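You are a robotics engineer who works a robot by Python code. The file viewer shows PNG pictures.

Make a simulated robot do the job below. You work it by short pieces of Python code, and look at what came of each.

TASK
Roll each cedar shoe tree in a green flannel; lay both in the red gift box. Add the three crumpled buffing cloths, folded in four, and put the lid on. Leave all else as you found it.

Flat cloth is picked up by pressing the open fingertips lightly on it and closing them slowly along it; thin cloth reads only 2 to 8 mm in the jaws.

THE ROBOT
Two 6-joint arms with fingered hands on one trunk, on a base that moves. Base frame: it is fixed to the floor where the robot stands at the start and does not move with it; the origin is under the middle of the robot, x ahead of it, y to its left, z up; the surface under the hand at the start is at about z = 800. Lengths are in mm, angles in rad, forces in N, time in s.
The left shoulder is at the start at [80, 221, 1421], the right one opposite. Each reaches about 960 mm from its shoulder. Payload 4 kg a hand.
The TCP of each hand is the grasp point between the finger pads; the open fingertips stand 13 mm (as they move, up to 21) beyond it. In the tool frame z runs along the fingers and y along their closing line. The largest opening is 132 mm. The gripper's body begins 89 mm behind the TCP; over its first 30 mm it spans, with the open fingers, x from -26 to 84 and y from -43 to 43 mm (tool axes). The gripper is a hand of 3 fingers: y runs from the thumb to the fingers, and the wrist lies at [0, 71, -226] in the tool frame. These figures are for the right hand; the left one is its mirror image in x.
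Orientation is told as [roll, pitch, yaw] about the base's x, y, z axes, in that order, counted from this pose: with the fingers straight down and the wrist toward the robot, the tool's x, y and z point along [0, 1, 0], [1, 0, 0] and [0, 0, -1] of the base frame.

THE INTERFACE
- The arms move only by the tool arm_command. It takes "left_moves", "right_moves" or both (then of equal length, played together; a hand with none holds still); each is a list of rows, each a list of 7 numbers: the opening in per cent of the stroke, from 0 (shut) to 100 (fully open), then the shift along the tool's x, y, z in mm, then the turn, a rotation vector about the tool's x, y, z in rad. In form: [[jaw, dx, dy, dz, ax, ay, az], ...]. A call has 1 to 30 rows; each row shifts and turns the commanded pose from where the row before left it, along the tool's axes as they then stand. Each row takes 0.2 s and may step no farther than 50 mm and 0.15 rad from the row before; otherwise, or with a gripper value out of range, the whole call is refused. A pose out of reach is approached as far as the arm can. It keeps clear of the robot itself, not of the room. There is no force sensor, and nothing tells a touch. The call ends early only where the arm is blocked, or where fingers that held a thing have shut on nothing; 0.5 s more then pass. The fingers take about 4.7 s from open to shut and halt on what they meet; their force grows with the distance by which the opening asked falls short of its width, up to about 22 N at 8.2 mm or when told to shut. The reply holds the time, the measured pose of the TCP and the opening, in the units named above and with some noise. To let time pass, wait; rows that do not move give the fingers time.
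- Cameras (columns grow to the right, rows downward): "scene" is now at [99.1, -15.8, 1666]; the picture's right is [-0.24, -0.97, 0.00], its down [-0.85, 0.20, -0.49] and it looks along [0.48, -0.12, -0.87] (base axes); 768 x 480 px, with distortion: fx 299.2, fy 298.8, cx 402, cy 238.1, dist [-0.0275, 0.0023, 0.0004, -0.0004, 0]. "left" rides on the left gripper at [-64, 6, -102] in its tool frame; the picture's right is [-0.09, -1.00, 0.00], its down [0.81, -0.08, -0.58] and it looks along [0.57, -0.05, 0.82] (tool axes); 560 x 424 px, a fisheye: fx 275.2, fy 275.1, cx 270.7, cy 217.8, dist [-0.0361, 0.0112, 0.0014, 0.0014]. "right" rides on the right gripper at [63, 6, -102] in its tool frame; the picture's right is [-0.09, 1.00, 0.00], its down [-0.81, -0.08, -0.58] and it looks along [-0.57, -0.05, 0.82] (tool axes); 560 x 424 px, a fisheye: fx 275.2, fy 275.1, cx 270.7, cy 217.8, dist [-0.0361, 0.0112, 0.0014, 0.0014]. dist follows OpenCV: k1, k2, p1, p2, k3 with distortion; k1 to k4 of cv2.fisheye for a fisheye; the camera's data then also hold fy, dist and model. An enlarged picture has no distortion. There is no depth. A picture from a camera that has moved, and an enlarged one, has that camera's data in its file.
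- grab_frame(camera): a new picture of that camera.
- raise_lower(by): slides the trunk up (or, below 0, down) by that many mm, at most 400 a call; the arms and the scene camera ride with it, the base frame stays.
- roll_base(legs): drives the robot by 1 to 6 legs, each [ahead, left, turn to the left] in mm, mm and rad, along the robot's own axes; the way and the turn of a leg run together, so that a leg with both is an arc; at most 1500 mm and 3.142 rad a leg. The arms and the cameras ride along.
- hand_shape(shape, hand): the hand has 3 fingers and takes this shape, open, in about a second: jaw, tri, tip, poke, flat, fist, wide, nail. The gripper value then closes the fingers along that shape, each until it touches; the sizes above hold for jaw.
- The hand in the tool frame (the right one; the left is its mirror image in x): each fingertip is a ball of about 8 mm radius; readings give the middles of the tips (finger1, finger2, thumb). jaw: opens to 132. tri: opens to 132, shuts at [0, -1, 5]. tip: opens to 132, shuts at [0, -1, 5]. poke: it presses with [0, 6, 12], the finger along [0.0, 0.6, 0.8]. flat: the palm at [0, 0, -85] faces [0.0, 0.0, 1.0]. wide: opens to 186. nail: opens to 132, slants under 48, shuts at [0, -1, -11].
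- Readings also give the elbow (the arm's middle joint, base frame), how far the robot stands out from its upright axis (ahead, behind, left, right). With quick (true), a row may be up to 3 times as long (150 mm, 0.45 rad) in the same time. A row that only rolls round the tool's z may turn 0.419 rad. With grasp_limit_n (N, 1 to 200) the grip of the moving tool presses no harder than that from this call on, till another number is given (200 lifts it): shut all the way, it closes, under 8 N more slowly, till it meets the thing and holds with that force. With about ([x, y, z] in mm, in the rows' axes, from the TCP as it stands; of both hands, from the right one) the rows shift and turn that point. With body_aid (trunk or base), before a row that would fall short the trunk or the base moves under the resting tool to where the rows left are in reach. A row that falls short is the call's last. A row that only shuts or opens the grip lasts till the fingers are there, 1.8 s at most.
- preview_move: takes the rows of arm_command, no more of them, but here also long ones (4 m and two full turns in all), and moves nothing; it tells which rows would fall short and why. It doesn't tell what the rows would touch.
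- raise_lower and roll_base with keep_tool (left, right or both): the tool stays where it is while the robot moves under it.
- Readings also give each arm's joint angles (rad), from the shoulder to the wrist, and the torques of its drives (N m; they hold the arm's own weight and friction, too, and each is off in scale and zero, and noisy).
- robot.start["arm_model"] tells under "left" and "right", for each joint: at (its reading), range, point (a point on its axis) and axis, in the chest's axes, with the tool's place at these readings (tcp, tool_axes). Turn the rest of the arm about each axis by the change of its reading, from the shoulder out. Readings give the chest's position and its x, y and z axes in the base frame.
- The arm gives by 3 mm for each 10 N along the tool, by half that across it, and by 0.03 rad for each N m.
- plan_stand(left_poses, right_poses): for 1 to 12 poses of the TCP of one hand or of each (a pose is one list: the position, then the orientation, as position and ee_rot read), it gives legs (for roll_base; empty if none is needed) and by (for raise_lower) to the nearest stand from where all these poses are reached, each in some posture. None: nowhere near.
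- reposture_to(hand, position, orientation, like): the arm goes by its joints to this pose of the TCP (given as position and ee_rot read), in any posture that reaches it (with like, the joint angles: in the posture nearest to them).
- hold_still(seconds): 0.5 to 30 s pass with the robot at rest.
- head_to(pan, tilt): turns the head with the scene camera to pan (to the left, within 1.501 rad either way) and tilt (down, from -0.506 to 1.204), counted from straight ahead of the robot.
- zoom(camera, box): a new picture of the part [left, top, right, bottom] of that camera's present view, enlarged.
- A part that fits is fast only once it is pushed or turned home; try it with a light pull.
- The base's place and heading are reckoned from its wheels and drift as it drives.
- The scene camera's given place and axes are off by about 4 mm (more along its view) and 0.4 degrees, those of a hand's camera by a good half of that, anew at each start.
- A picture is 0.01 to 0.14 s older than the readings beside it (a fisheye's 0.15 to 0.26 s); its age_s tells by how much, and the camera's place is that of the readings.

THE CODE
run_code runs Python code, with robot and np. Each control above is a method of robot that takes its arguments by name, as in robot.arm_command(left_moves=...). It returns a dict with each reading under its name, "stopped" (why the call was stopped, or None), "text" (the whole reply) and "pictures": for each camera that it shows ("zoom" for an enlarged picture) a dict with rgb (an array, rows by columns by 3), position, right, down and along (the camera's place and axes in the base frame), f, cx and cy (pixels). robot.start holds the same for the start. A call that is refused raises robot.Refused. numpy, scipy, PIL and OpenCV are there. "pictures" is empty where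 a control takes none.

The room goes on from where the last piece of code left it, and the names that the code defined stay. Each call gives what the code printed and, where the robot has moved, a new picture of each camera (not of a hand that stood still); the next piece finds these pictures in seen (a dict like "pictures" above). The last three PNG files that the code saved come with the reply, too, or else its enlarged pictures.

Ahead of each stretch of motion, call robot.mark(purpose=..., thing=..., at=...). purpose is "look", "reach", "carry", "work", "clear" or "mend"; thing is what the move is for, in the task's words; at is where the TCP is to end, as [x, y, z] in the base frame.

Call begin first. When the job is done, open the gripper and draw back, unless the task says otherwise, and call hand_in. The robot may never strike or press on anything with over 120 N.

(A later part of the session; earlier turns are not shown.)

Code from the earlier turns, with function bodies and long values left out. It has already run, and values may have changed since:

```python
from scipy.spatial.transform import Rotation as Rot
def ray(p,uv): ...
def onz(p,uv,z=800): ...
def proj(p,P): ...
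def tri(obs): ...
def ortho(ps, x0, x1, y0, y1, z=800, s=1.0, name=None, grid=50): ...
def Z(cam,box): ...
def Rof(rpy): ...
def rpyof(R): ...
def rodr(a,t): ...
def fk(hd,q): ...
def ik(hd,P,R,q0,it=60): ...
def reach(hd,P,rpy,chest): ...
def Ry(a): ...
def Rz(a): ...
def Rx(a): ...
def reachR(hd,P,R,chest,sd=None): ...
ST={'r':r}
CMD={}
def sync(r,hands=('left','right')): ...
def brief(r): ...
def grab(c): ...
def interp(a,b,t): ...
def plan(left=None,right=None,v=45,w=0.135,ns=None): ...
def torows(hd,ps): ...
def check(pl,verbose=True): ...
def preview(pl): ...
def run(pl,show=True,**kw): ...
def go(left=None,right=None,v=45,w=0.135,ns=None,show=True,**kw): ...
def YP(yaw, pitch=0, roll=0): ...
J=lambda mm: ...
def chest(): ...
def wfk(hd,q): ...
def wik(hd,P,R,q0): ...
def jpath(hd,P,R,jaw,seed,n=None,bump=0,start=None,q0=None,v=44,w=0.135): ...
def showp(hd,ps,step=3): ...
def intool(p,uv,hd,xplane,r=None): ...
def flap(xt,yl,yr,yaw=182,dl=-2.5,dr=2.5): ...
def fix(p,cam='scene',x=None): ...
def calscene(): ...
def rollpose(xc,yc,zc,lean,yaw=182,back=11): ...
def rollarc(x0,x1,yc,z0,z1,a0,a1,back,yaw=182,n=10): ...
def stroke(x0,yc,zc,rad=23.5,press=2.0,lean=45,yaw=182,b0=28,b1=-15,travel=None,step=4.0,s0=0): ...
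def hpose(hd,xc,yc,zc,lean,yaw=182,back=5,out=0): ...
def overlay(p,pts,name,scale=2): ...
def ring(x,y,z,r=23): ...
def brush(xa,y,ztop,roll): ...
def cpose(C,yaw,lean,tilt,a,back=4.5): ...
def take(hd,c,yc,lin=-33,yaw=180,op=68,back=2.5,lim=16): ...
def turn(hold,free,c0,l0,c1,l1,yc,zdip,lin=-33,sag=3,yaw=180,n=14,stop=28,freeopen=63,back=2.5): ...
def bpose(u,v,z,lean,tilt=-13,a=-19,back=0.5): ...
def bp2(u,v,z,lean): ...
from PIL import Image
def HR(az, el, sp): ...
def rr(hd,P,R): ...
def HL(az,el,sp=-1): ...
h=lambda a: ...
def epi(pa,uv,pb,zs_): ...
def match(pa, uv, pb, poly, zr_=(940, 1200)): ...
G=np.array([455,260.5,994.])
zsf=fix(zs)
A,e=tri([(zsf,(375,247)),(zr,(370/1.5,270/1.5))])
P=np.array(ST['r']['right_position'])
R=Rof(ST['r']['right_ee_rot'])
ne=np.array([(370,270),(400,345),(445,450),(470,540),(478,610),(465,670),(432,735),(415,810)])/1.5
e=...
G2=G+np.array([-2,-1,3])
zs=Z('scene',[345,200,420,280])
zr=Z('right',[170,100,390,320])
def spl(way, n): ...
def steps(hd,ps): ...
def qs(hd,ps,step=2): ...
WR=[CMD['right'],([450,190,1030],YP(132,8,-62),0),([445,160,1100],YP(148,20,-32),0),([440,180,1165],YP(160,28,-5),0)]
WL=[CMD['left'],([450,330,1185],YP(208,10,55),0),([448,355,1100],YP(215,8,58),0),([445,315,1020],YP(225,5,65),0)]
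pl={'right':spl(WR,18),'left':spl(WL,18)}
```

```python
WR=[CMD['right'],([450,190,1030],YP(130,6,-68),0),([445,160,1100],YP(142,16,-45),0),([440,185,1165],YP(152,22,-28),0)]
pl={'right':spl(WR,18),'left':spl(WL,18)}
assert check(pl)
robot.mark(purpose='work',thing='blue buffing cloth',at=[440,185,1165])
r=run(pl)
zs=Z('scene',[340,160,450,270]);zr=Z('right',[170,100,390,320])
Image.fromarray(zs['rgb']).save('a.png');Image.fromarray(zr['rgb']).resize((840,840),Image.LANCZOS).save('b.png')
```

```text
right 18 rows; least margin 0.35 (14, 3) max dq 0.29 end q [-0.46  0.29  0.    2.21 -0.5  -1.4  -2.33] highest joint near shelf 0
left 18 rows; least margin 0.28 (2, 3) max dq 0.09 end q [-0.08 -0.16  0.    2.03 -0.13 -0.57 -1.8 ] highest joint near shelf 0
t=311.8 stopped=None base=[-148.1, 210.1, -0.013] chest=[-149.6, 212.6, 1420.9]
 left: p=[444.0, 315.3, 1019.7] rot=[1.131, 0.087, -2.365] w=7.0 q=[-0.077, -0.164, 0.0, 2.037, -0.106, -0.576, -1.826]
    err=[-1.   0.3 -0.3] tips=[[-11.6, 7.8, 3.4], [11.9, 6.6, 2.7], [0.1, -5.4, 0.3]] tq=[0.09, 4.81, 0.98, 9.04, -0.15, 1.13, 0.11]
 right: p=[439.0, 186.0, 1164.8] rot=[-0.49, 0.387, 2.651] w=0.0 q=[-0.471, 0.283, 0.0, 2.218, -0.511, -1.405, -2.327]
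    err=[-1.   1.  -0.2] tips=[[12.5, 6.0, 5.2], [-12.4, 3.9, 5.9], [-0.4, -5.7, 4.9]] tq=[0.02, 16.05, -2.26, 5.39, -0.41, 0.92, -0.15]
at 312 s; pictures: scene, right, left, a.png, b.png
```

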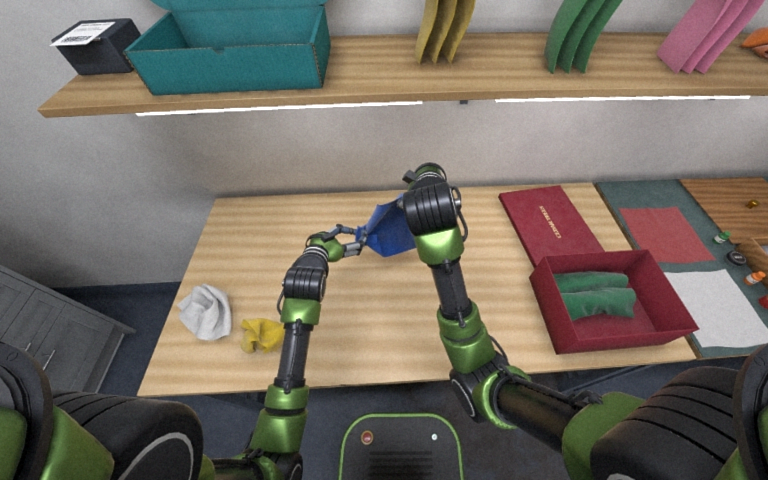

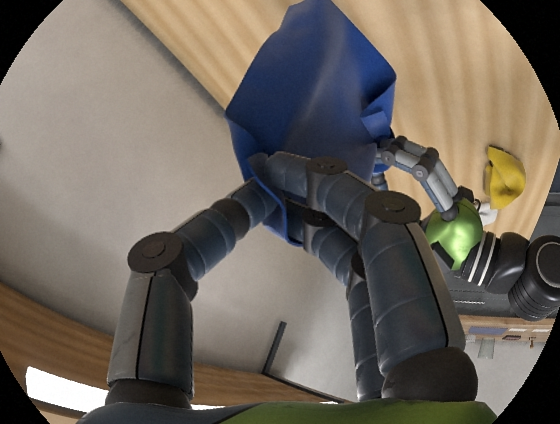

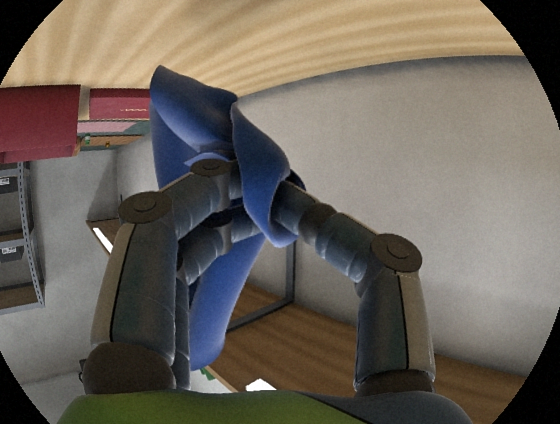

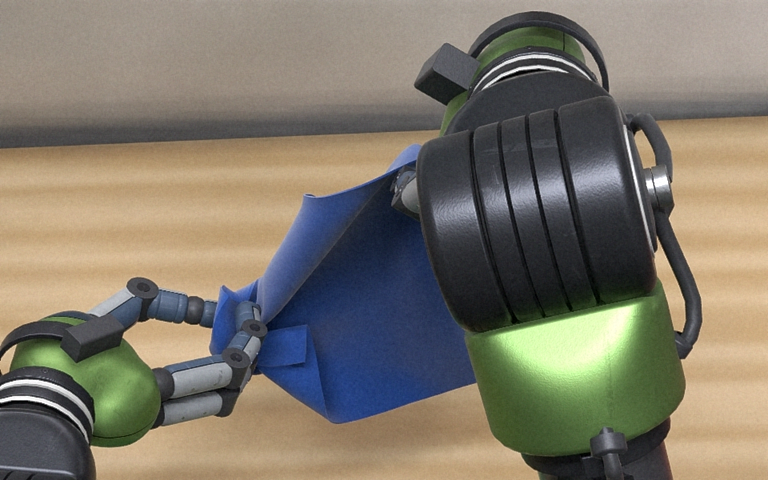

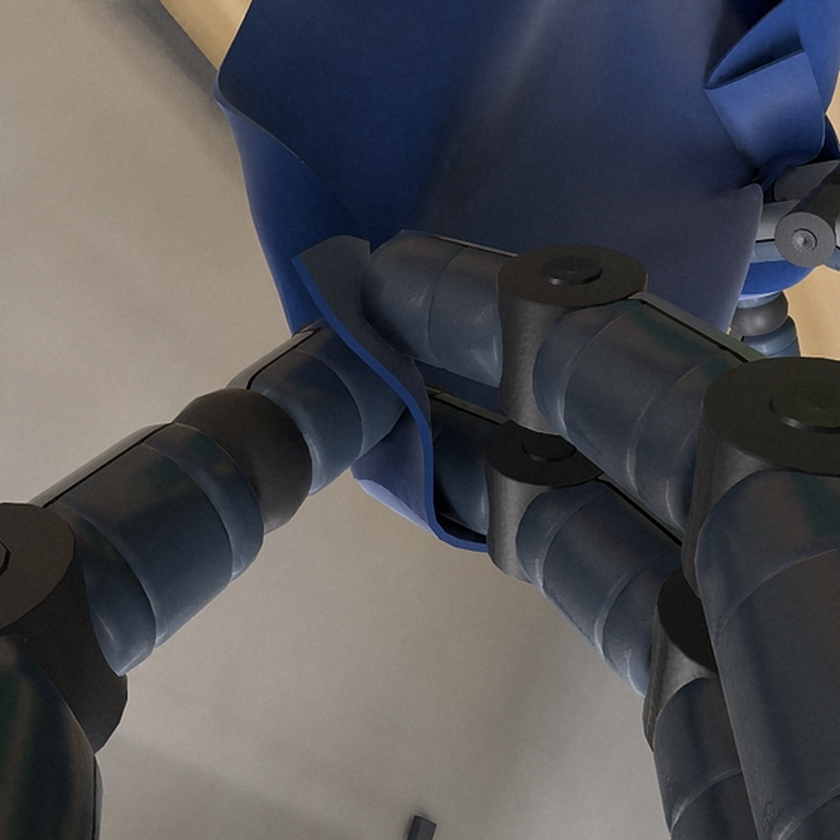

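```python
robot.mark(purpose='clear',thing='blue buffing cloth',at=[345,315,950])
WL=[CMD['left'],([435,325,1005],YP(227,4,68),J(30)),([390,335,975],YP(233,2,77),J(40)),([345,315,950],HR(-30,-3,-1),J(40))]
ps=spl(WL,10)
pl={'left':[[CMD['left'][0],CMD['left'][1],J(25)]]+ps}
for p_ in pl['left']: p_[2]=max(p_[2],J(25))
WR=[CMD['right'],([450,215,1165],YP(155,20,-38),0)]
pl['right']=[list(CMD['right'])]+plan(right=WR[1:],ns=[10])['right']
assert check(pl);qs('left',pl['left'],5)
r=run(pl);r=robot.hold_still(seconds=0.8);ST['r']=r
zs=Z('scene',[340,160,450,290]);zl=Z('left',[160,80,400,380]);zr=Z('right',[150,0,400,250])
Image.fromarray(zs['rgb']).save('a.png');Image.fromarray(zl['rgb']).resize((840,840),Image.LANCZOS).save('b.png');Image.fromarray(zr['rgb']).resize((840,840),Image.LANCZOS).save('c.png')
```

```text
left 11 rows; least margin 0.54 (0, 3) max dq 0.68 end q [-0.33 -0.46  0.    1.82 -1.84 -0.54  0.29] highest joint near shelf 0
right 11 rows; least margin 0.36 (0, 3) max dq 0.02 end q [-0.42  0.26  0.    2.18 -0.31 -1.26 -2.26] highest joint near shelf 0
left 0 [ 445.  315. 1020.] [-0.08 -0.16  0.    2.03 -0.13 -0.57 -1.8 ] 0.1 wrist [ 245.  404. 1109.]
left 5 [415. 332. 991.] [-0.06 -0.29  0.    1.98 -0.27 -0.35 -1.55] 0.1 wrist [ 204.  415. 1057.]
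left 10 [345. 315. 950.] [-0.33 -0.46  0.    1.82 -1.84 -0.54  0.29] 0.0 wrist [115. 366. 962.]
t=315.4 stopped=None base=[-148.1, 210.1, -0.013] chest=[-150.3, 212.5, 1420.9]
 left: p=[344.2, 315.8, 949.8] rot=[1.517, -0.005, -2.094] w=39.0 q=[-0.332, -0.463, 0.0, 1.833, -1.831, -0.534, 0.293]
    err=[-0.8  0.8 -0.2] tips=[[-12.1, 28.4, 6.6], [12.7, 27.5, 6.1], [0.0, -29.2, 4.5]] tq=[-0.24, 0.12, 1.03, 9.01, -0.39, 0.1, 0.15]
 right: p=[448.8, 215.7, 1165.6] rot=[-0.661, 0.354, 2.705] w=0.0 q=[-0.426, 0.26, 0.0, 2.196, -0.321, -1.267, -2.265]
    err=[-1.2  0.7  0.6] tips=[[12.5, 6.0, 5.2], [-12.4, 3.9, 5.9], [-0.4, -5.7, 4.9]] tq=[-0.09, 15.37, -2.05, 6.01, -0.17, 0.89, -0.09]
at 316 s; pictures: scene, right, left, a.png, b.png, c.png
```

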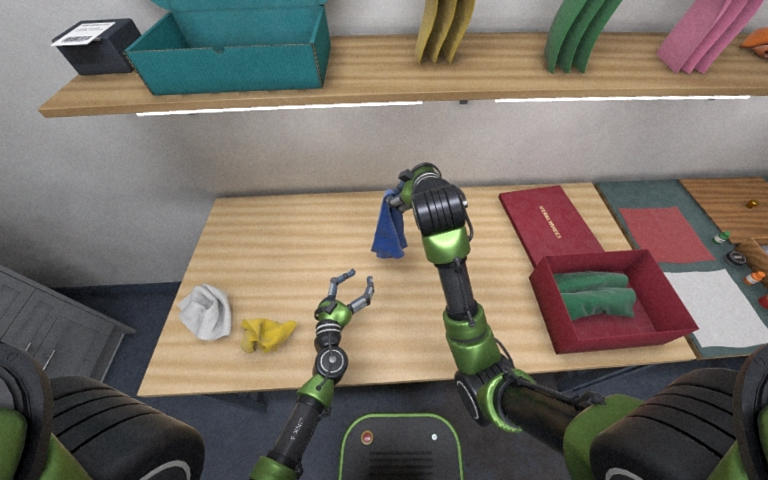

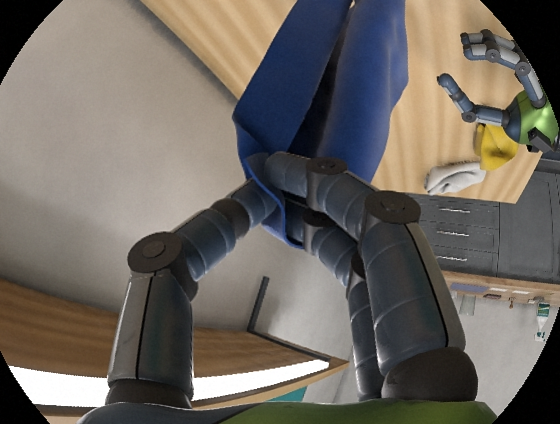

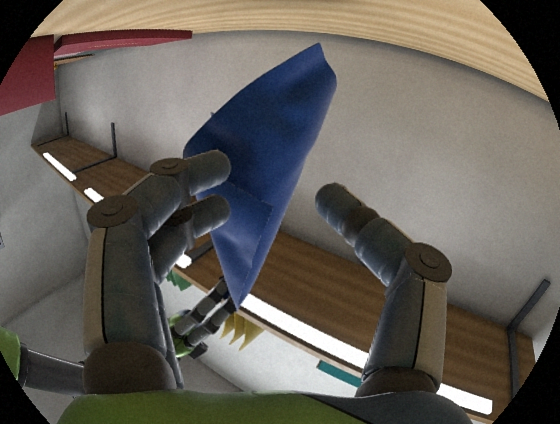

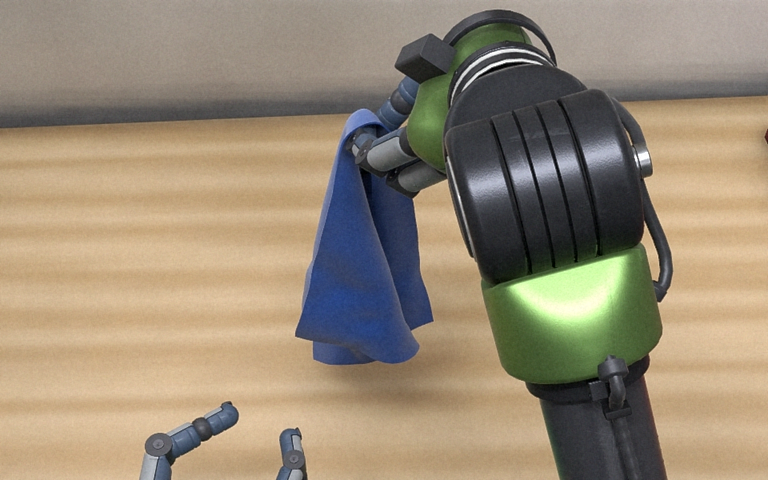

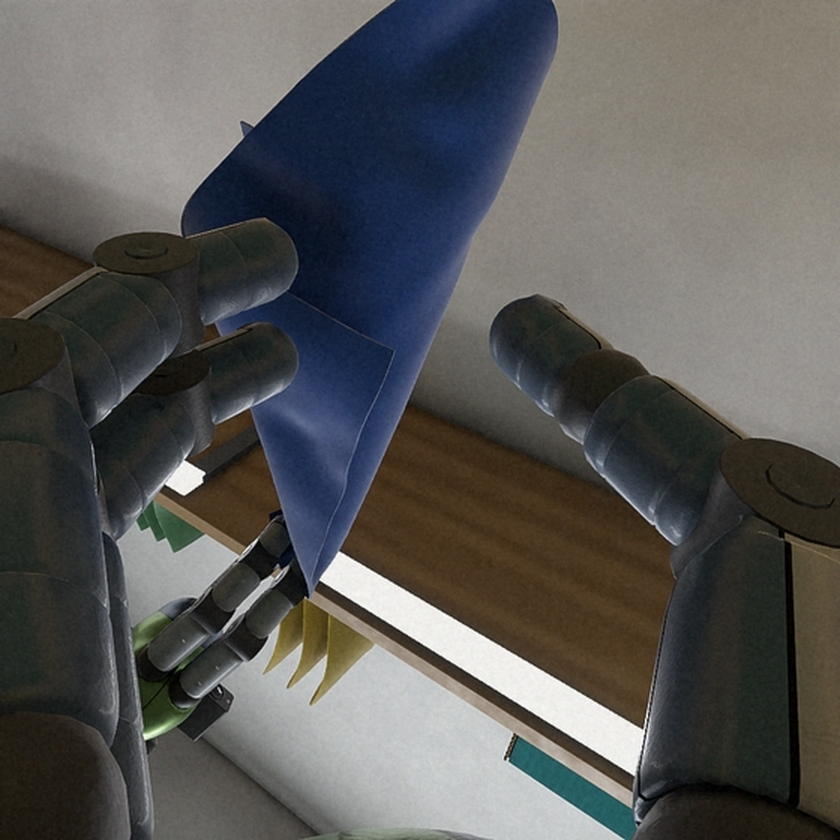

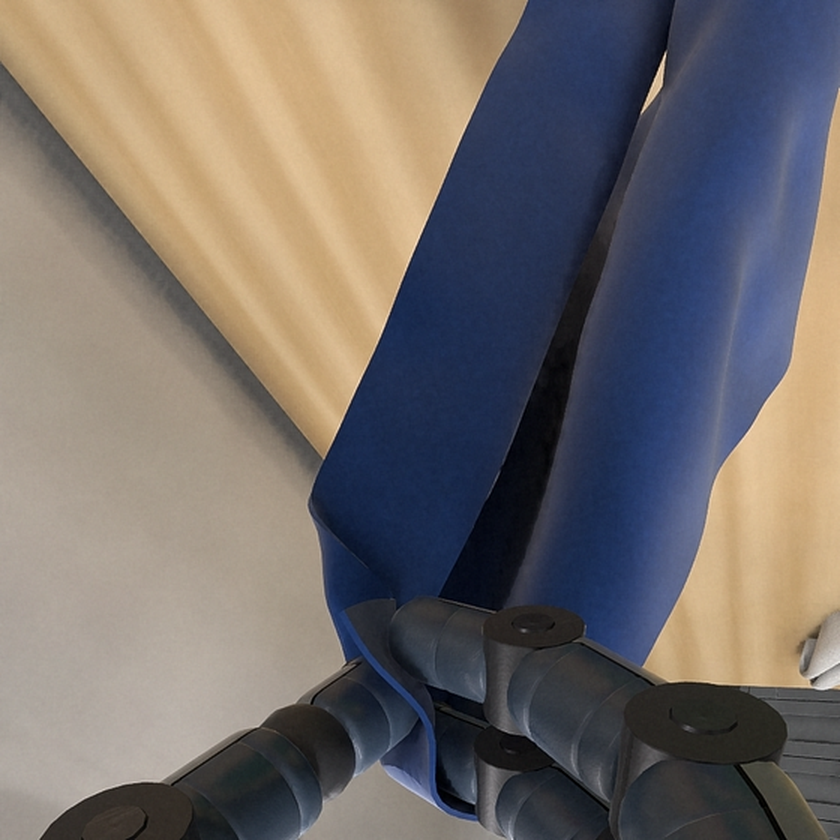

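```python
zsf=fix(zs);t=lambda a:(a[0]/1.5,a[1]/1.5)
N,e=tri([(zsf,(295,336)),(zl,t((393,351)))]);print('N',N,e)
print('M',tri([(zsf,(433,321)),(zl,t((243,122)))]))
e1=np.array([(393,351),(370,410),(355,450),(345,490),(328,535),(315,590)])/1.5
e2=np.array([(393,351),(340,320),(290,292),(240,268),(195,245)])/1.5
for s in ((301,310),(307,285),(311,262),(322,215)): print('up',match(zsf,s,zl,e1,(900,1180)))
for s in ((315,342),(340,348),(365,355),(390,362)): print('low',match(zsf,s,zl,e2,(880,1100)))
sil=np.array([(556,30),(530,120),(490,210),(455,290),(415,385),(380,460),(345,530)])/1.5
for s in ((314,360),(313,345)): print('back',match(zsf,s,zl,sil,(820,1100)))
print(np.linalg.norm(N-CMD['right'][0]))
```

```text
N [405.62 285.31 989.9 ] [0.7, 0.7]
M (array([452.04, 181.38, 941.1 ]), [2.4, 2.4])
up (array([ 408.24,  278.01, 1019.54]), np.float64(0.2))
up (array([ 409.81,  271.63, 1048.08]), np.float64(0.4))
up (array([ 410.47,  267.02, 1073.92]), np.float64(0.4))
up (array([ 416.85,  257.02, 1116.46]), np.float64(0.2))
low (array([402.98, 270.05, 984.92]), np.float64(0.6))
low (array([400.63, 251.59, 979.85]), np.float64(0.1))
low (array([397.08, 232.98, 975.19]), np.float64(0.4))
low (array([393.76, 214.28, 970.12]), np.float64(0.6))
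back (array([447.02, 278.79, 889.46]), np.float64(59.1))
back (array([460.98, 279.99, 891.08]), np.float64(44.5))
193.84261163851457
at 316 s; pictures: none, as the robot has not moved
```

```python
Gp=N+np.array([-1.4,-19,13])
for az,el in ((-60,-20),(-65,-20),(-70,-20),(-75,-20),(-70,-28),(-65,-28)):
    Rg=HR(az,el,-1);G=Gp-4*Rg[:,2]
    print(az,el,[(np.round(q,2).tolist(),round(m,2)) for q,m in rr('left',G,Rg)],[(np.round(q,2).tolist(),round(m,2)) for q,m in rr('left',G-50*Rg[:,2],Rg)])
```

```text
-60 -20 [([-0.04, -0.2, 0.0, 1.98, 0.52, -0.55, -2.32], np.float64(0.58))] [([0.1, -0.25, 0.0, 2.08, 0.68, -0.66, -2.48], np.float64(0.48))]
-65 -20 [([0.01, -0.16, 0.0, 1.95, 0.7, -0.63, -2.51], np.float64(0.49))] [([0.15, -0.2, 0.0, 2.04, 0.82, -0.75, -2.62], np.float64(0.38))]
-70 -20 [([0.05, -0.12, 0.0, 1.91, 0.84, -0.71, -2.65], np.float64(0.35))] [([0.18, -0.14, 0.0, 1.98, 0.92, -0.85, -2.72], np.float64(0.28))]
-75 -20 [([0.08, -0.08, 0.0, 1.87, 0.94, -0.8, -2.76], np.float64(0.24))] [([0.21, -0.09, 0.0, 1.93, 1.0, -0.94, -2.8], np.float64(0.2))]
-70 -28 [([0.01, -0.1, 0.0, 1.97, 0.61, -0.81, -2.53], np.float64(0.48))] [([0.14, -0.12, 0.0, 2.06, 0.7, -0.94, -2.6], np.float64(0.41))]
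-65 -28 [([-0.03, -0.13, 0.0, 2.01, 0.47, -0.75, -2.38], np.float64(0.56))] [([0.1, -0.17, 0.0, 2.11, 0.58, -0.87, -2.48], np.float64(0.45))]
at 316 s; pictures: none, as the robot has not moved
```

```python
sync(ST['r'],['left'])
Rg=HR(-72,-22,-1);d=Rg[:,2];G=Gp-4*d;th=-Rg[:,1]
pre=G-55*d+5*th
ps=spl([CMD['left'],([365,330,985],HR(-45,-22,-1),J(34)),(pre,Rg,J(30))],12)
ps+=[[pre+(G+3*th-pre)*s,Rg,J(30)] for s in (0.25,0.5,0.75,0.92,1)]
pl={'left':ps};print(steps('left',ps));assert check(pl);qs('left',ps,3)
robot.mark(purpose='reach',thing='blue buffing cloth',at=G.tolist())
run(pl)
zs=Z('scene',[340,205,420,285]);zl=Z('left',[160,80,400,320])
Image.fromarray(zs['rgb']).save('a.png');Image.fromarray(zl['rgb']).resize((840,840),Image.LANCZOS).save('b.png')
```

```text
(np.float64(13.8), np.float64(0.095))
left 17 rows; least margin 0.27 (11, 6) max dq 0.59 end q [ 0.05 -0.09  0.    1.9   0.83 -0.77 -2.67] highest joint near shelf 0
left 0 [346. 318. 953.] [-0.29 -0.46  0.    1.86 -1.76 -0.45  0.19] 0.0 wrist [118. 375. 974.]
left 3 [356. 326. 970.] [-0.12 -0.45  0.    2.02 -0.74 -0.28 -1.  ] 0.0 wrist [ 141.  404. 1030.]
left 6 [370. 330. 993.] [ 0.05 -0.34  0.    2.1   0.33 -0.53 -2.18] 0.0 wrist [ 183.  443. 1082.]
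left 9 [ 385.  324. 1015.] [ 0.18 -0.18  0.    2.02  0.8  -0.8  -2.64] 0.0 wrist [ 235.  484. 1101.]
left 12 [ 396.  308. 1020.] [ 0.16 -0.1   0.    1.96  0.89 -0.88 -2.72] 0.0 wrist [ 264.  485. 1104.]
left 15 [ 405.  275. 1006.] [ 0.07 -0.09  0.    1.91  0.83 -0.78 -2.67] 0.2 wrist [ 273.  452. 1090.]
left 16 [ 406.  271. 1004.] [ 0.05 -0.09  0.    1.9   0.83 -0.77 -2.67] 0.0 wrist [ 274.  448. 1089.]
t=320.1 stopped=None base=[-148.1, 210.1, -0.013] chest=[-149.5, 212.4, 1420.9]
 left: p=[406.3, 270.3, 1004.6] rot=[1.185, 0.004, -2.826] w=30.4 q=[0.052, -0.098, 0.0, 1.913, 0.822, -0.77, -2.665]
    err=[ 0.37 -0.47  0.2 ] tips=[[-12.2, 23.2, 5.8], [12.7, 22.8, 4.8], [0.2, -24.0, 3.8]] tq=[-0.2, 6.69, 1.03, 9.12, 0.55, 0.97, 0.18]
 right: p=[448.8, 215.5, 1165.7] rot=[-0.661, 0.354, 2.705] w=0.0 q=[-0.426, 0.258, 0.0, 2.197, -0.323, -1.267, -2.265]
    err=[-1.2  0.5  0.7] tips=[[12.5, 6.0, 5.2], [-12.4, 3.9, 5.9], [-0.4, -5.7, 4.9]] tq=[0.15, 14.9, -2.23, 5.52, -0.21, 0.89, -0.1]
at 320 s; pictures: scene, left, a.png, b.png
```

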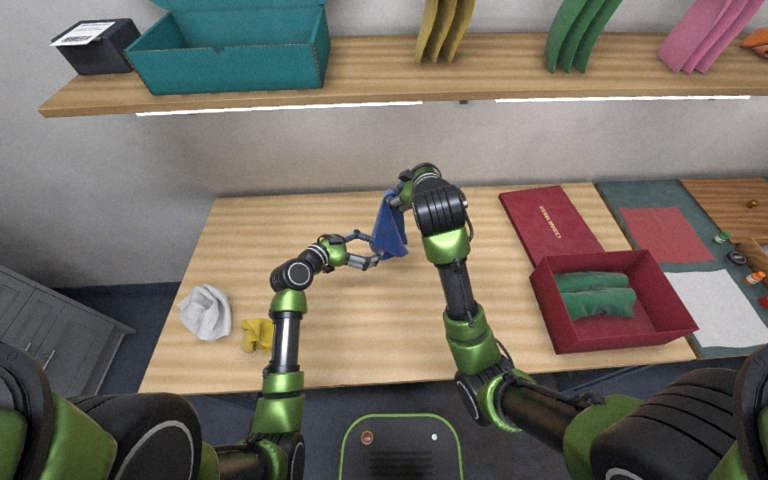

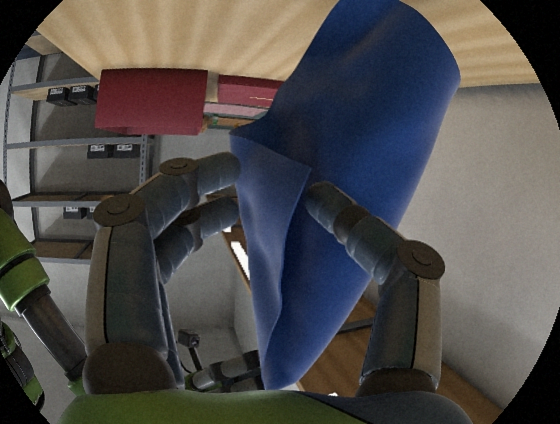

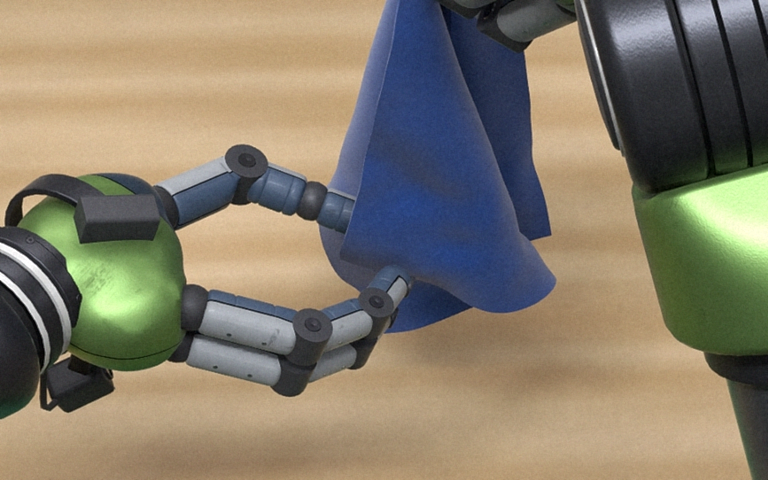

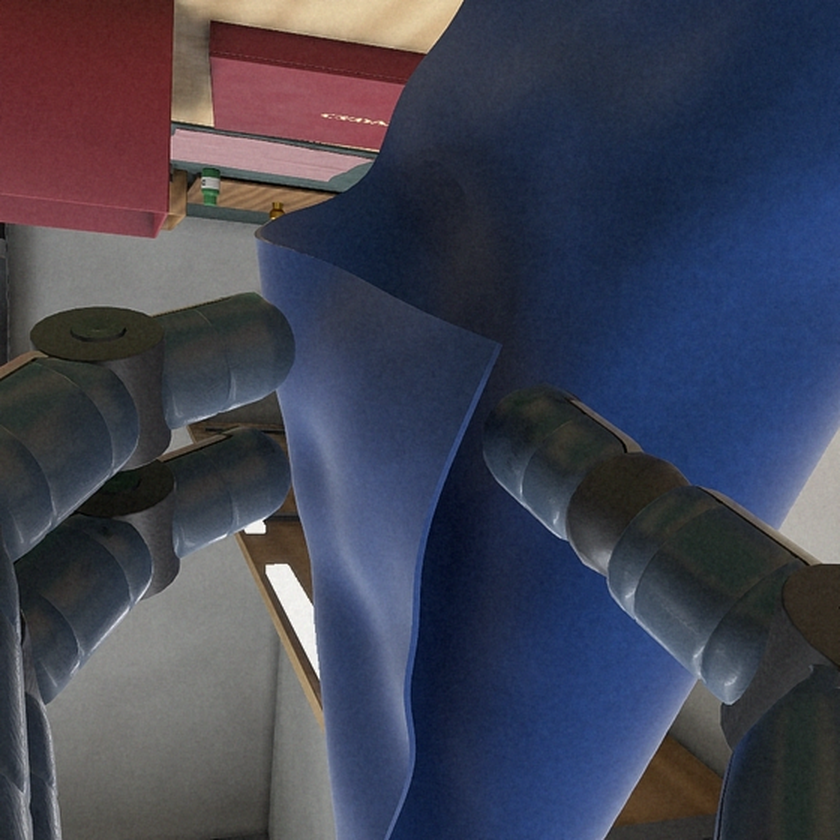

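```python
zsf=fix(zs)
def tool(hd,Q):
    return (Rof(ST['r'][hd+'_ee_rot']).T@(np.array(Q)-np.array(ST['r'][hd+'_position']))).round(1)
N2,e=tri([(zsf,(340,258)),(zl,t((501,345)))]);print(N2,e,tool('left',N2))
e1=np.array([(501,345),(470,410),(440,480),(420,560),(412,650),(412,770)])/1.5
e2=np.array([(501,345),(440,318),(380,290),(320,262),(258,235)])/1.5
for s in ((346,235),(354,205),(362,170)): 
    Q,e=match(zsf,s,zl,e1,(900,1180));print('up',Q,e,tool('left',Q))
for s in ((370,267),(430,288),(470,305)): 
    Q,e=match(zsf,s,zl,e2,(880,1100));print('low',Q,e,tool('left',Q))
```

```text
[417.66 280.43 987.29] [0.5, 0.5] [-18.4 -13.9   0.9]
up [ 412.59  275.38 1012.54] 0.4 [ 6.2 -7.6 -5.6]
up [ 413.69  270.3  1034.08] 0.8 [28.1 -7.1 -9. ]
up [ 417.58  265.53 1054.54] 0.5 [ 49.3  -9.4 -11.3]
low [413.8  266.44 984.5 ] 0.9 [-16.4  -5.9  13.1]
low [406.2  238.88 977.73] 0.8 [-13.6  10.   37.7]
low [399.28 220.46 973.5 ] 0.6 [-11.7  22.3  53.5]
at 320 s; pictures: none, as the robot has not moved
```

```python
P0=CMD['left'][0];R0_=CMD['left'][1]
P1=P0+R0_@np.array([2,-3,9.])
go(left=[(P1,None,J(26)),(None,None,J(20)),(None,None,J(13)),(None,None,0)],grasp_limit_n=16)
zs=Z('scene',[340,205,420,285]);zl=Z('left',[160,80,400,320])
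Image.fromarray(zs['rgb']).save('a.png');Image.fromarray(zl['rgb']).resize((840,840),Image.LANCZOS).save('b.png')
```

```text
t=325.8 stopped=None base=[-148.1, 210.1, -0.013] chest=[-149.5, 212.4, 1420.9]
 left: p=[411.6, 262.4, 1003.1] rot=[1.185, 0.004, -2.826] w=0.0 q=[0.03, -0.084, 0.0, 1.895, 0.803, -0.75, -2.648]
    err=[ 0.01 -0.65  0.22] tips=[[-11.7, 3.9, 5.4], [11.6, 6.1, 7.2], [-0.3, -6.7, 5.4]] tq=[0.03, 6.51, 0.96, 9.55, 0.57, 0.92, 0.16]
 right: p=[448.8, 215.6, 1165.6] rot=[-0.661, 0.354, 2.705] w=0.0 q=[-0.426, 0.258, 0.0, 2.197, -0.323, -1.267, -2.265]
    err=[-1.2  0.6  0.6] tips=[[12.5, 6.0, 5.2], [-12.4, 3.9, 5.9], [-0.4, -5.7, 4.9]] tq=[-0.29, 15.3, -2.49, 5.78, -0.17, 0.89, -0.03]
at 326 s; pictures: scene, left, a.png, b.png
```

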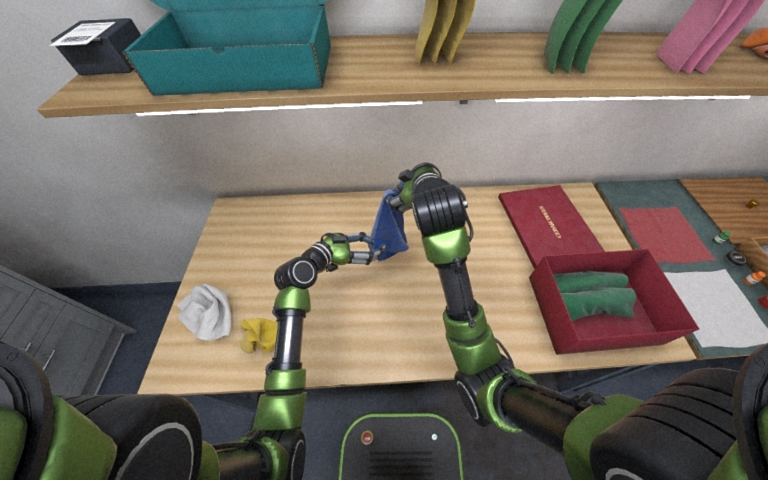

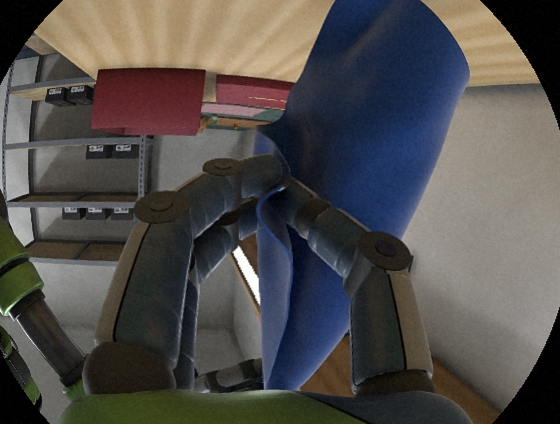

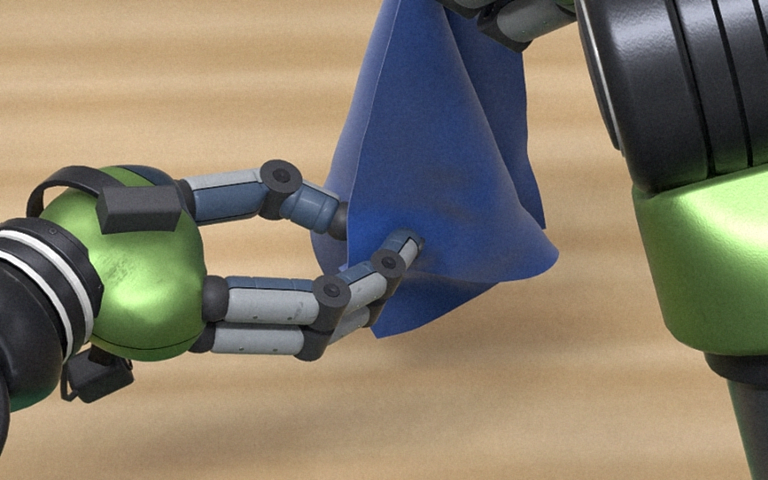

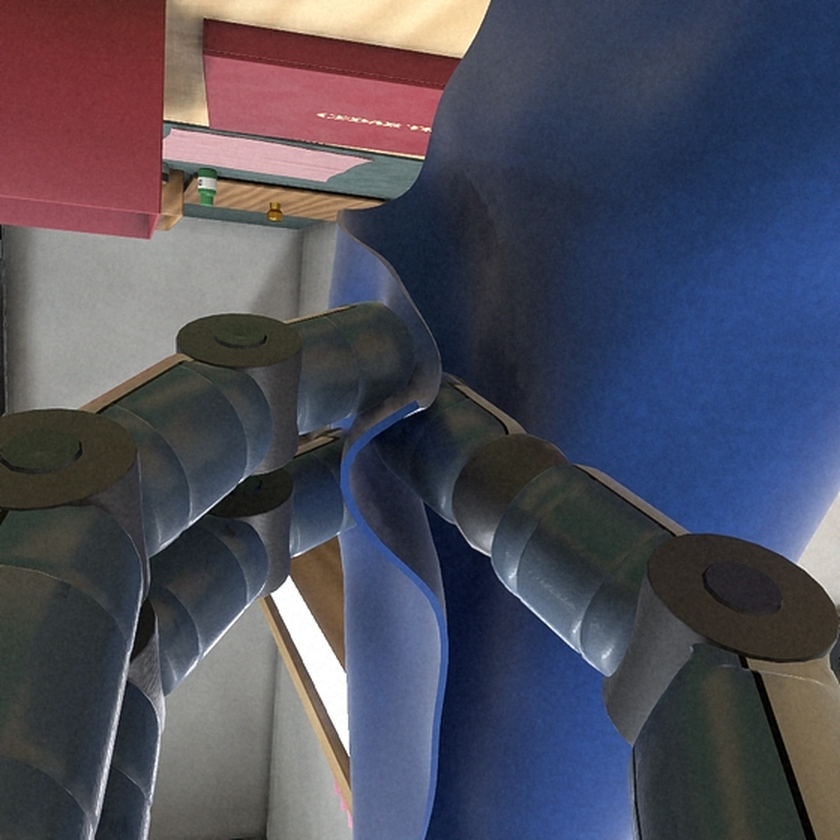

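```python
RR=YP(168,12,-10);RL=YP(190,12,8)
WR=[CMD['right'],([395,150,1135],YP(161,16,-24),0),([325,116,1085],RR,0)]
WL=[CMD['left'],([375,300,1050],YP(194,6,38),0),([325,314,1085],RL,0)]
pl={'right':spl(WR,12),'left':spl(WL,12)}
print(steps('right',pl['right']),steps('left',pl['left']));print([round(np.linalg.norm(a[0]-b[0])) for a,b in zip(pl['right'],pl['left'])])
print(check(pl));qs('right',pl['right'],4);qs('left',pl['left'],4)
for P in ([470,116,930],[340,116,822],[380,116,850]):
    print([(np.round(q,2).tolist(),round(m,2)) for q,m in rr('right',P,RR)],[(np.round(q,2).tolist(),round(m,2)) for q,m in rr('left',np.array(P)+[0,198,0],RL)])
```

```text
(np.float64(19.1), np.float64(0.053)) (np.float64(14.1), np.float64(0.113))
[170, 166, 165, 165, 169, 174, 178, 183, 187, 191, 195, 198]
right 12 rows; least margin 0.15 (11, 3) max dq 0.04 end q [-0.39  0.04  0.    2.41 -0.33 -1.57 -2.66] highest joint near shelf 0
left 12 rows; least margin 0.14 (11, 3) max dq 0.11 end q [-0.36  0.04  0.    2.42 -0.32 -1.58 -2.71] highest joint near shelf 0
True
right 0 [ 445.  208. 1162.] [-0.41  0.26  0.    2.2  -0.3  -1.29 -2.29] 0.2 wrist [ 273.  138. 1309.]
right 4 [ 408.  162. 1143.] [-0.35  0.21  0.    2.29 -0.26 -1.44 -2.45] 0.0 wrist [ 254.  109. 1315.]
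right 8 [ 354.  127. 1106.] [-0.36  0.11  0.    2.38 -0.29 -1.55 -2.61] 0.0 wrist [ 222.   99. 1301.]
right 11 [ 325.  116. 1085.] [-0.39  0.04  0.    2.41 -0.33 -1.57 -2.66] 0.1 wrist [ 204.  101. 1288.]
left 0 [ 408.  267. 1008.] [ 0.03 -0.08  0.    1.93  0.74 -0.8  -2.62] 0.0 wrist [ 278.  440. 1102.]
left 4 [ 384.  294. 1041.] [-0.01 -0.04  0.    2.17  0.36 -1.14 -2.57] 0.0 wrist [ 262.  425. 1196.]
left 8 [ 346.  310. 1072.] [-0.22  0.01  0.    2.37 -0.08 -1.46 -2.64] 0.0 wrist [ 227.  364. 1269.]
left 11 [ 325.  314. 1085.] [-0.36  0.04  0.    2.42 -0.32 -1.58 -2.71] 0.0 wrist [ 206.  325. 1289.]
[([-0.27, 0.17, 0.0, 1.73, -0.28, -1.02, -2.59], np.float64(0.41))] [([-0.24, 0.17, 0.0, 1.74, -0.27, -1.03, -2.65], np.float64(0.35))]
[([-0.37, -0.18, 0.0, 1.8, -0.45, -0.79, -2.35], np.float64(0.66))] [([-0.35, -0.19, 0.0, 1.81, -0.44, -0.8, -2.4], np.float64(0.6))]
[([-0.33, -0.08, 0.0, 1.79, -0.38, -0.85, -2.44], np.float64(0.56))] [([-0.31, -0.09, 0.0, 1.8, -0.37, -0.86, -2.5], np.float64(0.5))]
at 326 s; pictures: none, as the robot has not moved
```

```python
RR=YP(168,12,-12);RL=YP(190,12,10)
WR=[CMD['right'],([400,150,1135],YP(161,16,-25),0),([340,116,1080],RR,0)]
WL=[CMD['left'],([380,300,1048],YP(194,6,39),0),([340,314,1080],RL,0)]
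pl={'right':spl(WR,12),'left':spl(WL,12)};assert check(pl,False)
robot.mark(purpose='work',thing='blue buffing cloth',at=[340,314,1080])
run(pl);r=robot.hold_still(seconds=0.5);ST['r']=r
zs=Z('scene',[320,200,480,340]);pl_=grab('left');pr=grab('right')
Image.fromarray(zs['rgb']).save('a.png')
```

```text
t=328.8 stopped=None base=[-148.1, 210.1, -0.013] chest=[-149.8, 211.9, 1420.9]
 left: p=[339.6, 312.8, 1080.2] rot=[0.171, 0.211, -2.965] w=0.0 q=[-0.33, 0.042, 0.0, 2.395, -0.278, -1.543, -2.705]
    err=[-0.4 -1.2  0.2] tips=[[-12.0, 2.3, 4.9], [11.6, 6.1, 7.2], [0.6, -4.8, 5.2]] tq=[0.13, 7.63, 0.89, 7.23, -0.14, 0.92, 0.01]
 right: p=[339.0, 116.5, 1079.6] rot=[-0.211, 0.208, 2.934] w=0.0 q=[-0.354, 0.044, 0.0, 2.382, -0.279, -1.531, -2.655]
    err=[-1.   0.5 -0.4] tips=[[12.5, 6.0, 5.2], [-12.4, 3.9, 5.9], [-0.4, -5.7, 4.9]] tq=[0.66, 11.32, -2.3, 5.61, -0.1, 0.6, -0.25]
at 329 s; pictures: scene, right, left, a.png
```

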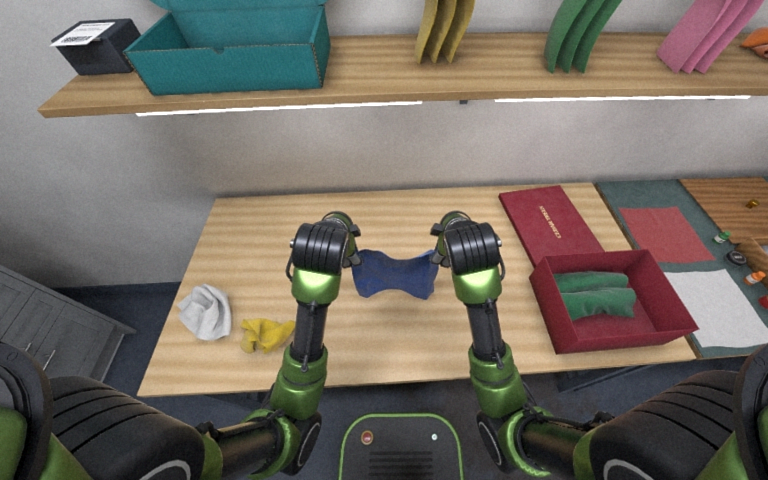

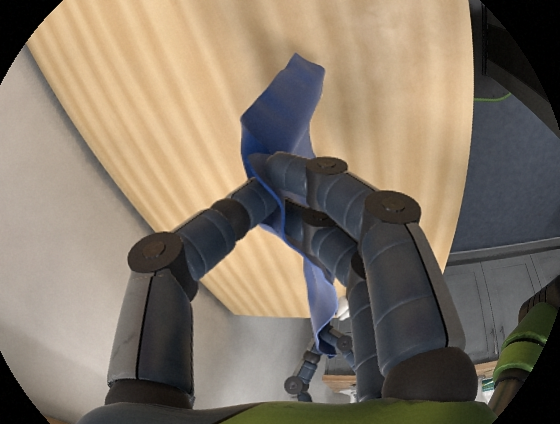

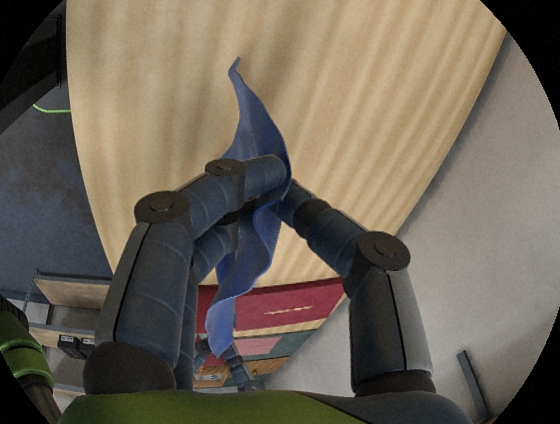

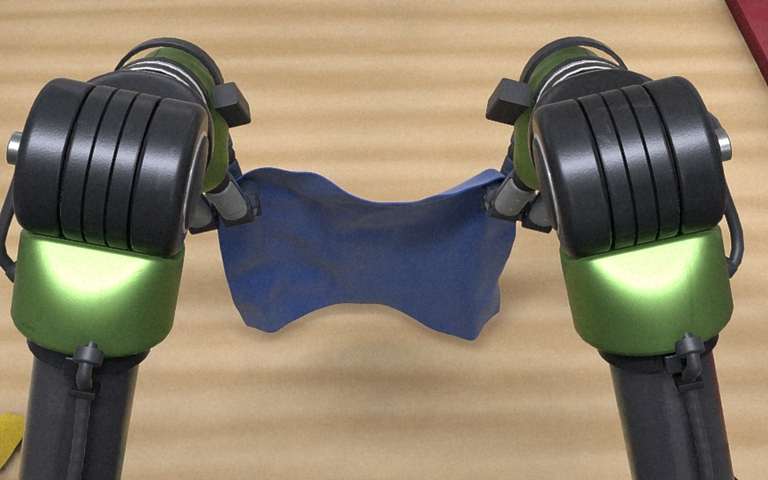

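```python
zsf=fix(zs)
for s in ((272,333),(246,324)): print('L',s,tri([(zsf,s),(pl_,(239,58))]),tri([(zsf,s),(pl_,(229,75))]))
for s in ((474,341),(499,313)): print('R',s,tri([(zsf,s),(pr,(296,53))]),tri([(zsf,s),(pr,(324,69))]))
top=[(243,178),(256,168),(285,169),(315,174),(345,193),(380,202),(415,201),(450,189),(480,172),(495,170),(506,178)]
T=np.array([onz(zsf,s,1090) for s in top]);print(T.round(),np.linalg.norm(np.diff(T,axis=0),axis=1).sum(),np.linalg.norm(T[0]-T[-1]))
zl=Z('left',[170,30,340,200]);zr=Z('right',[200,30,370,200])
Image.fromarray(np.hstack([zl['rgb'],zr['rgb']])).save('b.png')
```

```text
L (272, 333) (array([354.29, 313.11, 793.43]), [5.0, 5.0]) (array([336.68, 303.43, 842.13]), [1.0, 1.0])
L (246, 324) (array([343.61, 326.83, 845.27]), [0.4, 0.4]) (array([328.43, 317.93, 886.59]), [5.3, 5.3])
R (474, 341) (array([362.97, 119.34, 759.34]), [1.0, 1.0]) (array([322.55, 127.57, 848.82]), [0.2, 0.2])
R (499, 313) (array([349.8 , 103.03, 845.74]), [0.3, 0.3]) (array([318.35, 110.92, 910.87]), [0.8, 0.8])
[[ 337.  301. 1090.]
 [ 345.  293. 1090.]
 [ 344.  273. 1090.]
 [ 340.  252. 1090.]
 [ 324.  231. 1090.]
 [ 316.  208. 1090.]
 [ 317.  184. 1090.]
 [ 326.  160. 1090.]
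 [ 339.  139. 1090.]
 [ 341.  128. 1090.]
 [ 334.  121. 1090.]] 198.37104047017704 179.82859220843702
at 332 s; pictures: b.png
```

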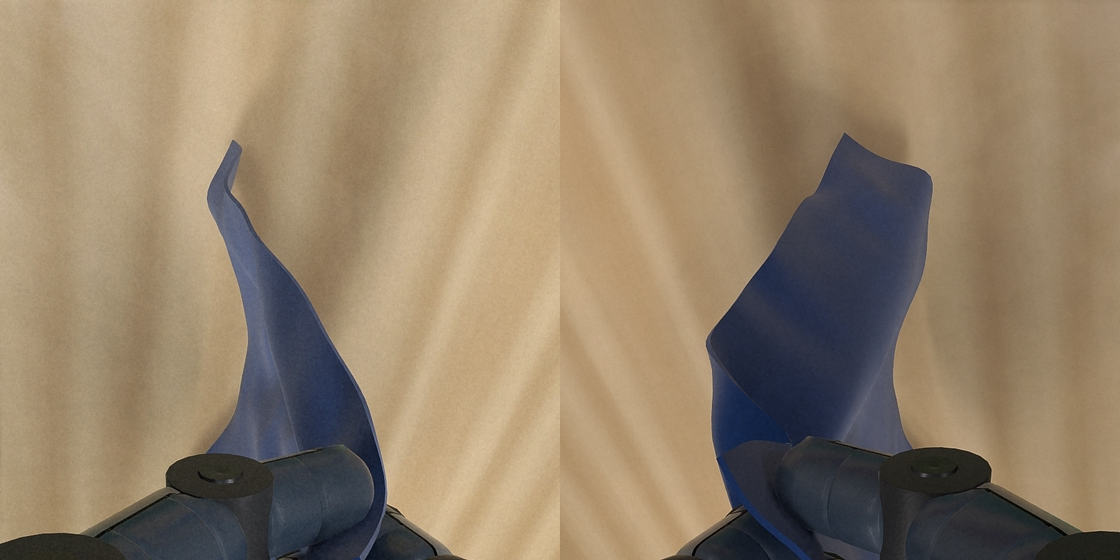

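```python
def two(way,n,yc=215,half=106,RR=None,RL=None,jaw=0):
    # way: list of (x,z) for both hands
    WR=[CMD['right']]+[([x,yc-half,z],RR if RR is not None else CMD['right'][1],jaw) for x,z in way]
    WL=[CMD['left']]+[([x,yc+half,z],RL if RL is not None else CMD['left'][1],jaw) for x,z in way]
    return {'right':spl(WR,n),'left':spl(WL,n)}
pl=two([(345,1042),(390,1015),(445,972),(495,925)],16)
print(steps('right',pl['right']),[(round(a[0][0]),round(a[0][2])) for a in pl['right']]);assert check(pl)
robot.mark(purpose='work',thing='blue buffing cloth',at=[495,321,925])
run(pl)
zs=Z('scene',[330,215,470,335]);pl_=grab('left');pr=grab('right')
Image.fromarray(zs['rgb']).save('a.png')
```

```text
(np.float64(22.1), np.float64(0.0)) [(339, 1074), (339, 1066), (339, 1058), (341, 1049), (347, 1040), (358, 1032), (373, 1024), (390, 1015), (408, 1003), (425, 989), (441, 975), (456, 962), (468, 950), (479, 940), (488, 932), (495, 925)]
right 16 rows; least margin 0.2 (0, 3) max dq 0.08 end q [-0.22  0.22  0.    1.64 -0.22 -0.96 -2.62] highest joint near shelf 0
left 16 rows; least margin 0.19 (0, 3) max dq 0.08 end q [-0.2   0.21  0.    1.65 -0.2  -0.97 -2.68] highest joint near shelf 0
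t=335.7 stopped=None base=[-148.1, 210.1, -0.013] chest=[-148.8, 212.0, 1420.9]
 left: p=[495.2, 320.9, 925.6] rot=[0.175, 0.215, -2.967] w=0.0 q=[-0.199, 0.204, 0.0, 1.674, -0.209, -0.97, -2.677]
    err=[ 0.2 -0.1  0.6] tips=[[-12.0, 2.3, 4.9], [11.6, 6.1, 7.2], [0.6, -4.8, 5.2]] tq=[0.07, 10.76, 0.87, 9.21, -0.43, 1.01, 0.05]
 right: p=[494.9, 110.0, 926.0] rot=[-0.213, 0.215, 2.932] w=0.0 q=[-0.225, 0.211, 0.0, 1.662, -0.218, -0.96, -2.621]
    err=[-0.1  1.   1. ] tips=[[12.5, 6.0, 5.2], [-12.4, 3.9, 5.9], [-0.4, -5.7, 4.9]] tq=[-0.52, 15.59, -2.21, 7.54, -0.4, 0.7, -0.14]
at 336 s; pictures: scene, right, left, a.png
```

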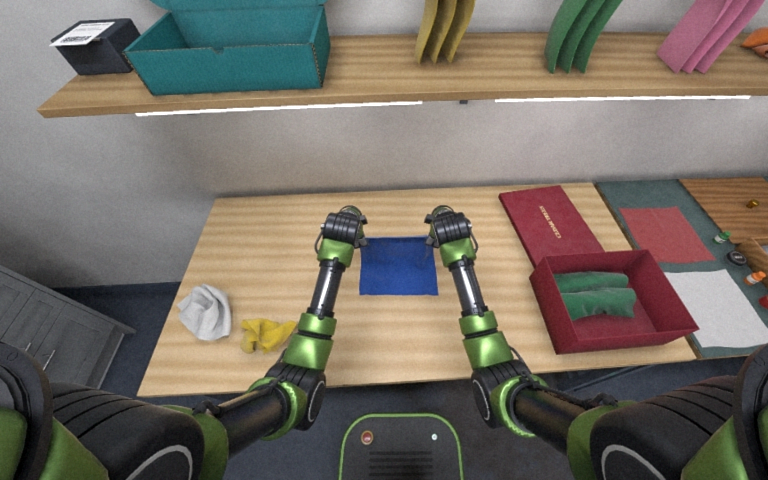

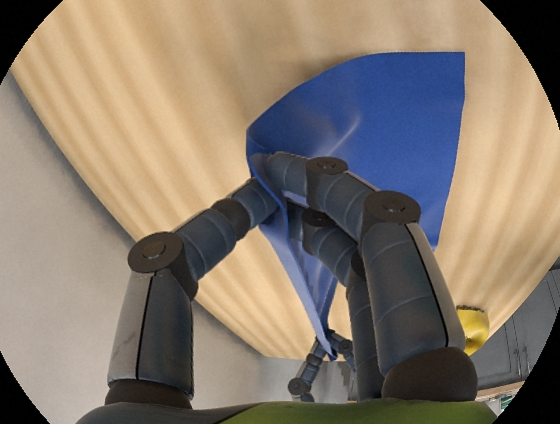

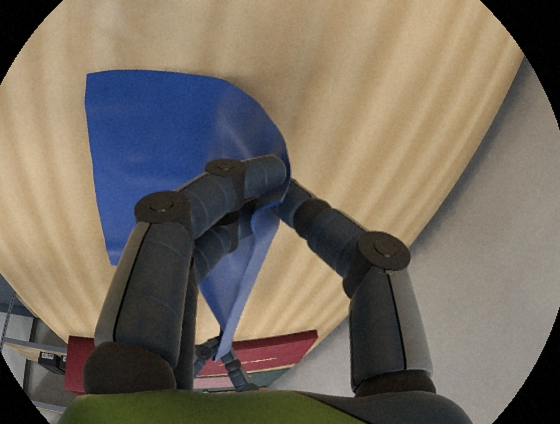

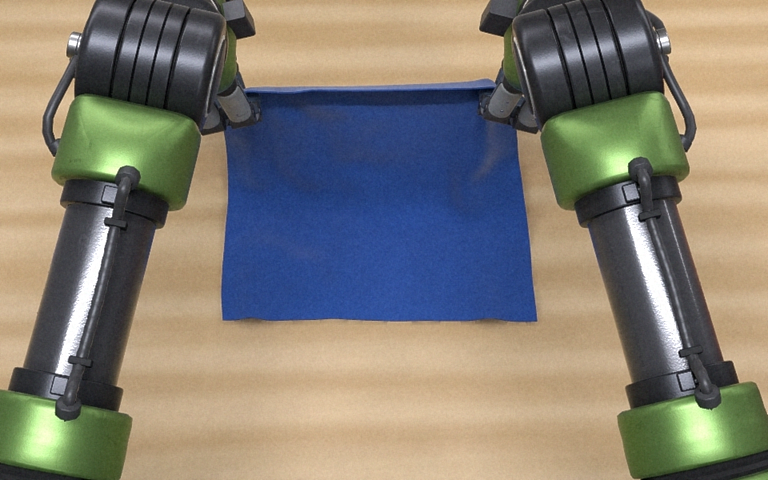

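```python
zsf=fix(zs)
print(onz(zsf,(222,320),801),onz(zsf,(537,321),801),onz(pl_,(86,73.5),801),onz(pl_,(110,264),801),onz(pr,(465,52),801),onz(pr,(438,246),801))
ortho([pl_],300,560,60,380,z=801,s=2.5,name='a.png',grid=20);ortho([pr],300,560,60,380,z=801,s=2.5,name='b.png',grid=20)
```

```text
[363.04 334.12 801.  ] [358.1   83.94 801.  ] [365.16 335.67 801.  ] [359.16  90.64 801.  ] [356.74  84.09 801.  ] [359.75 319.02 801.  ]
at 336 s; pictures: a.png, b.png
```

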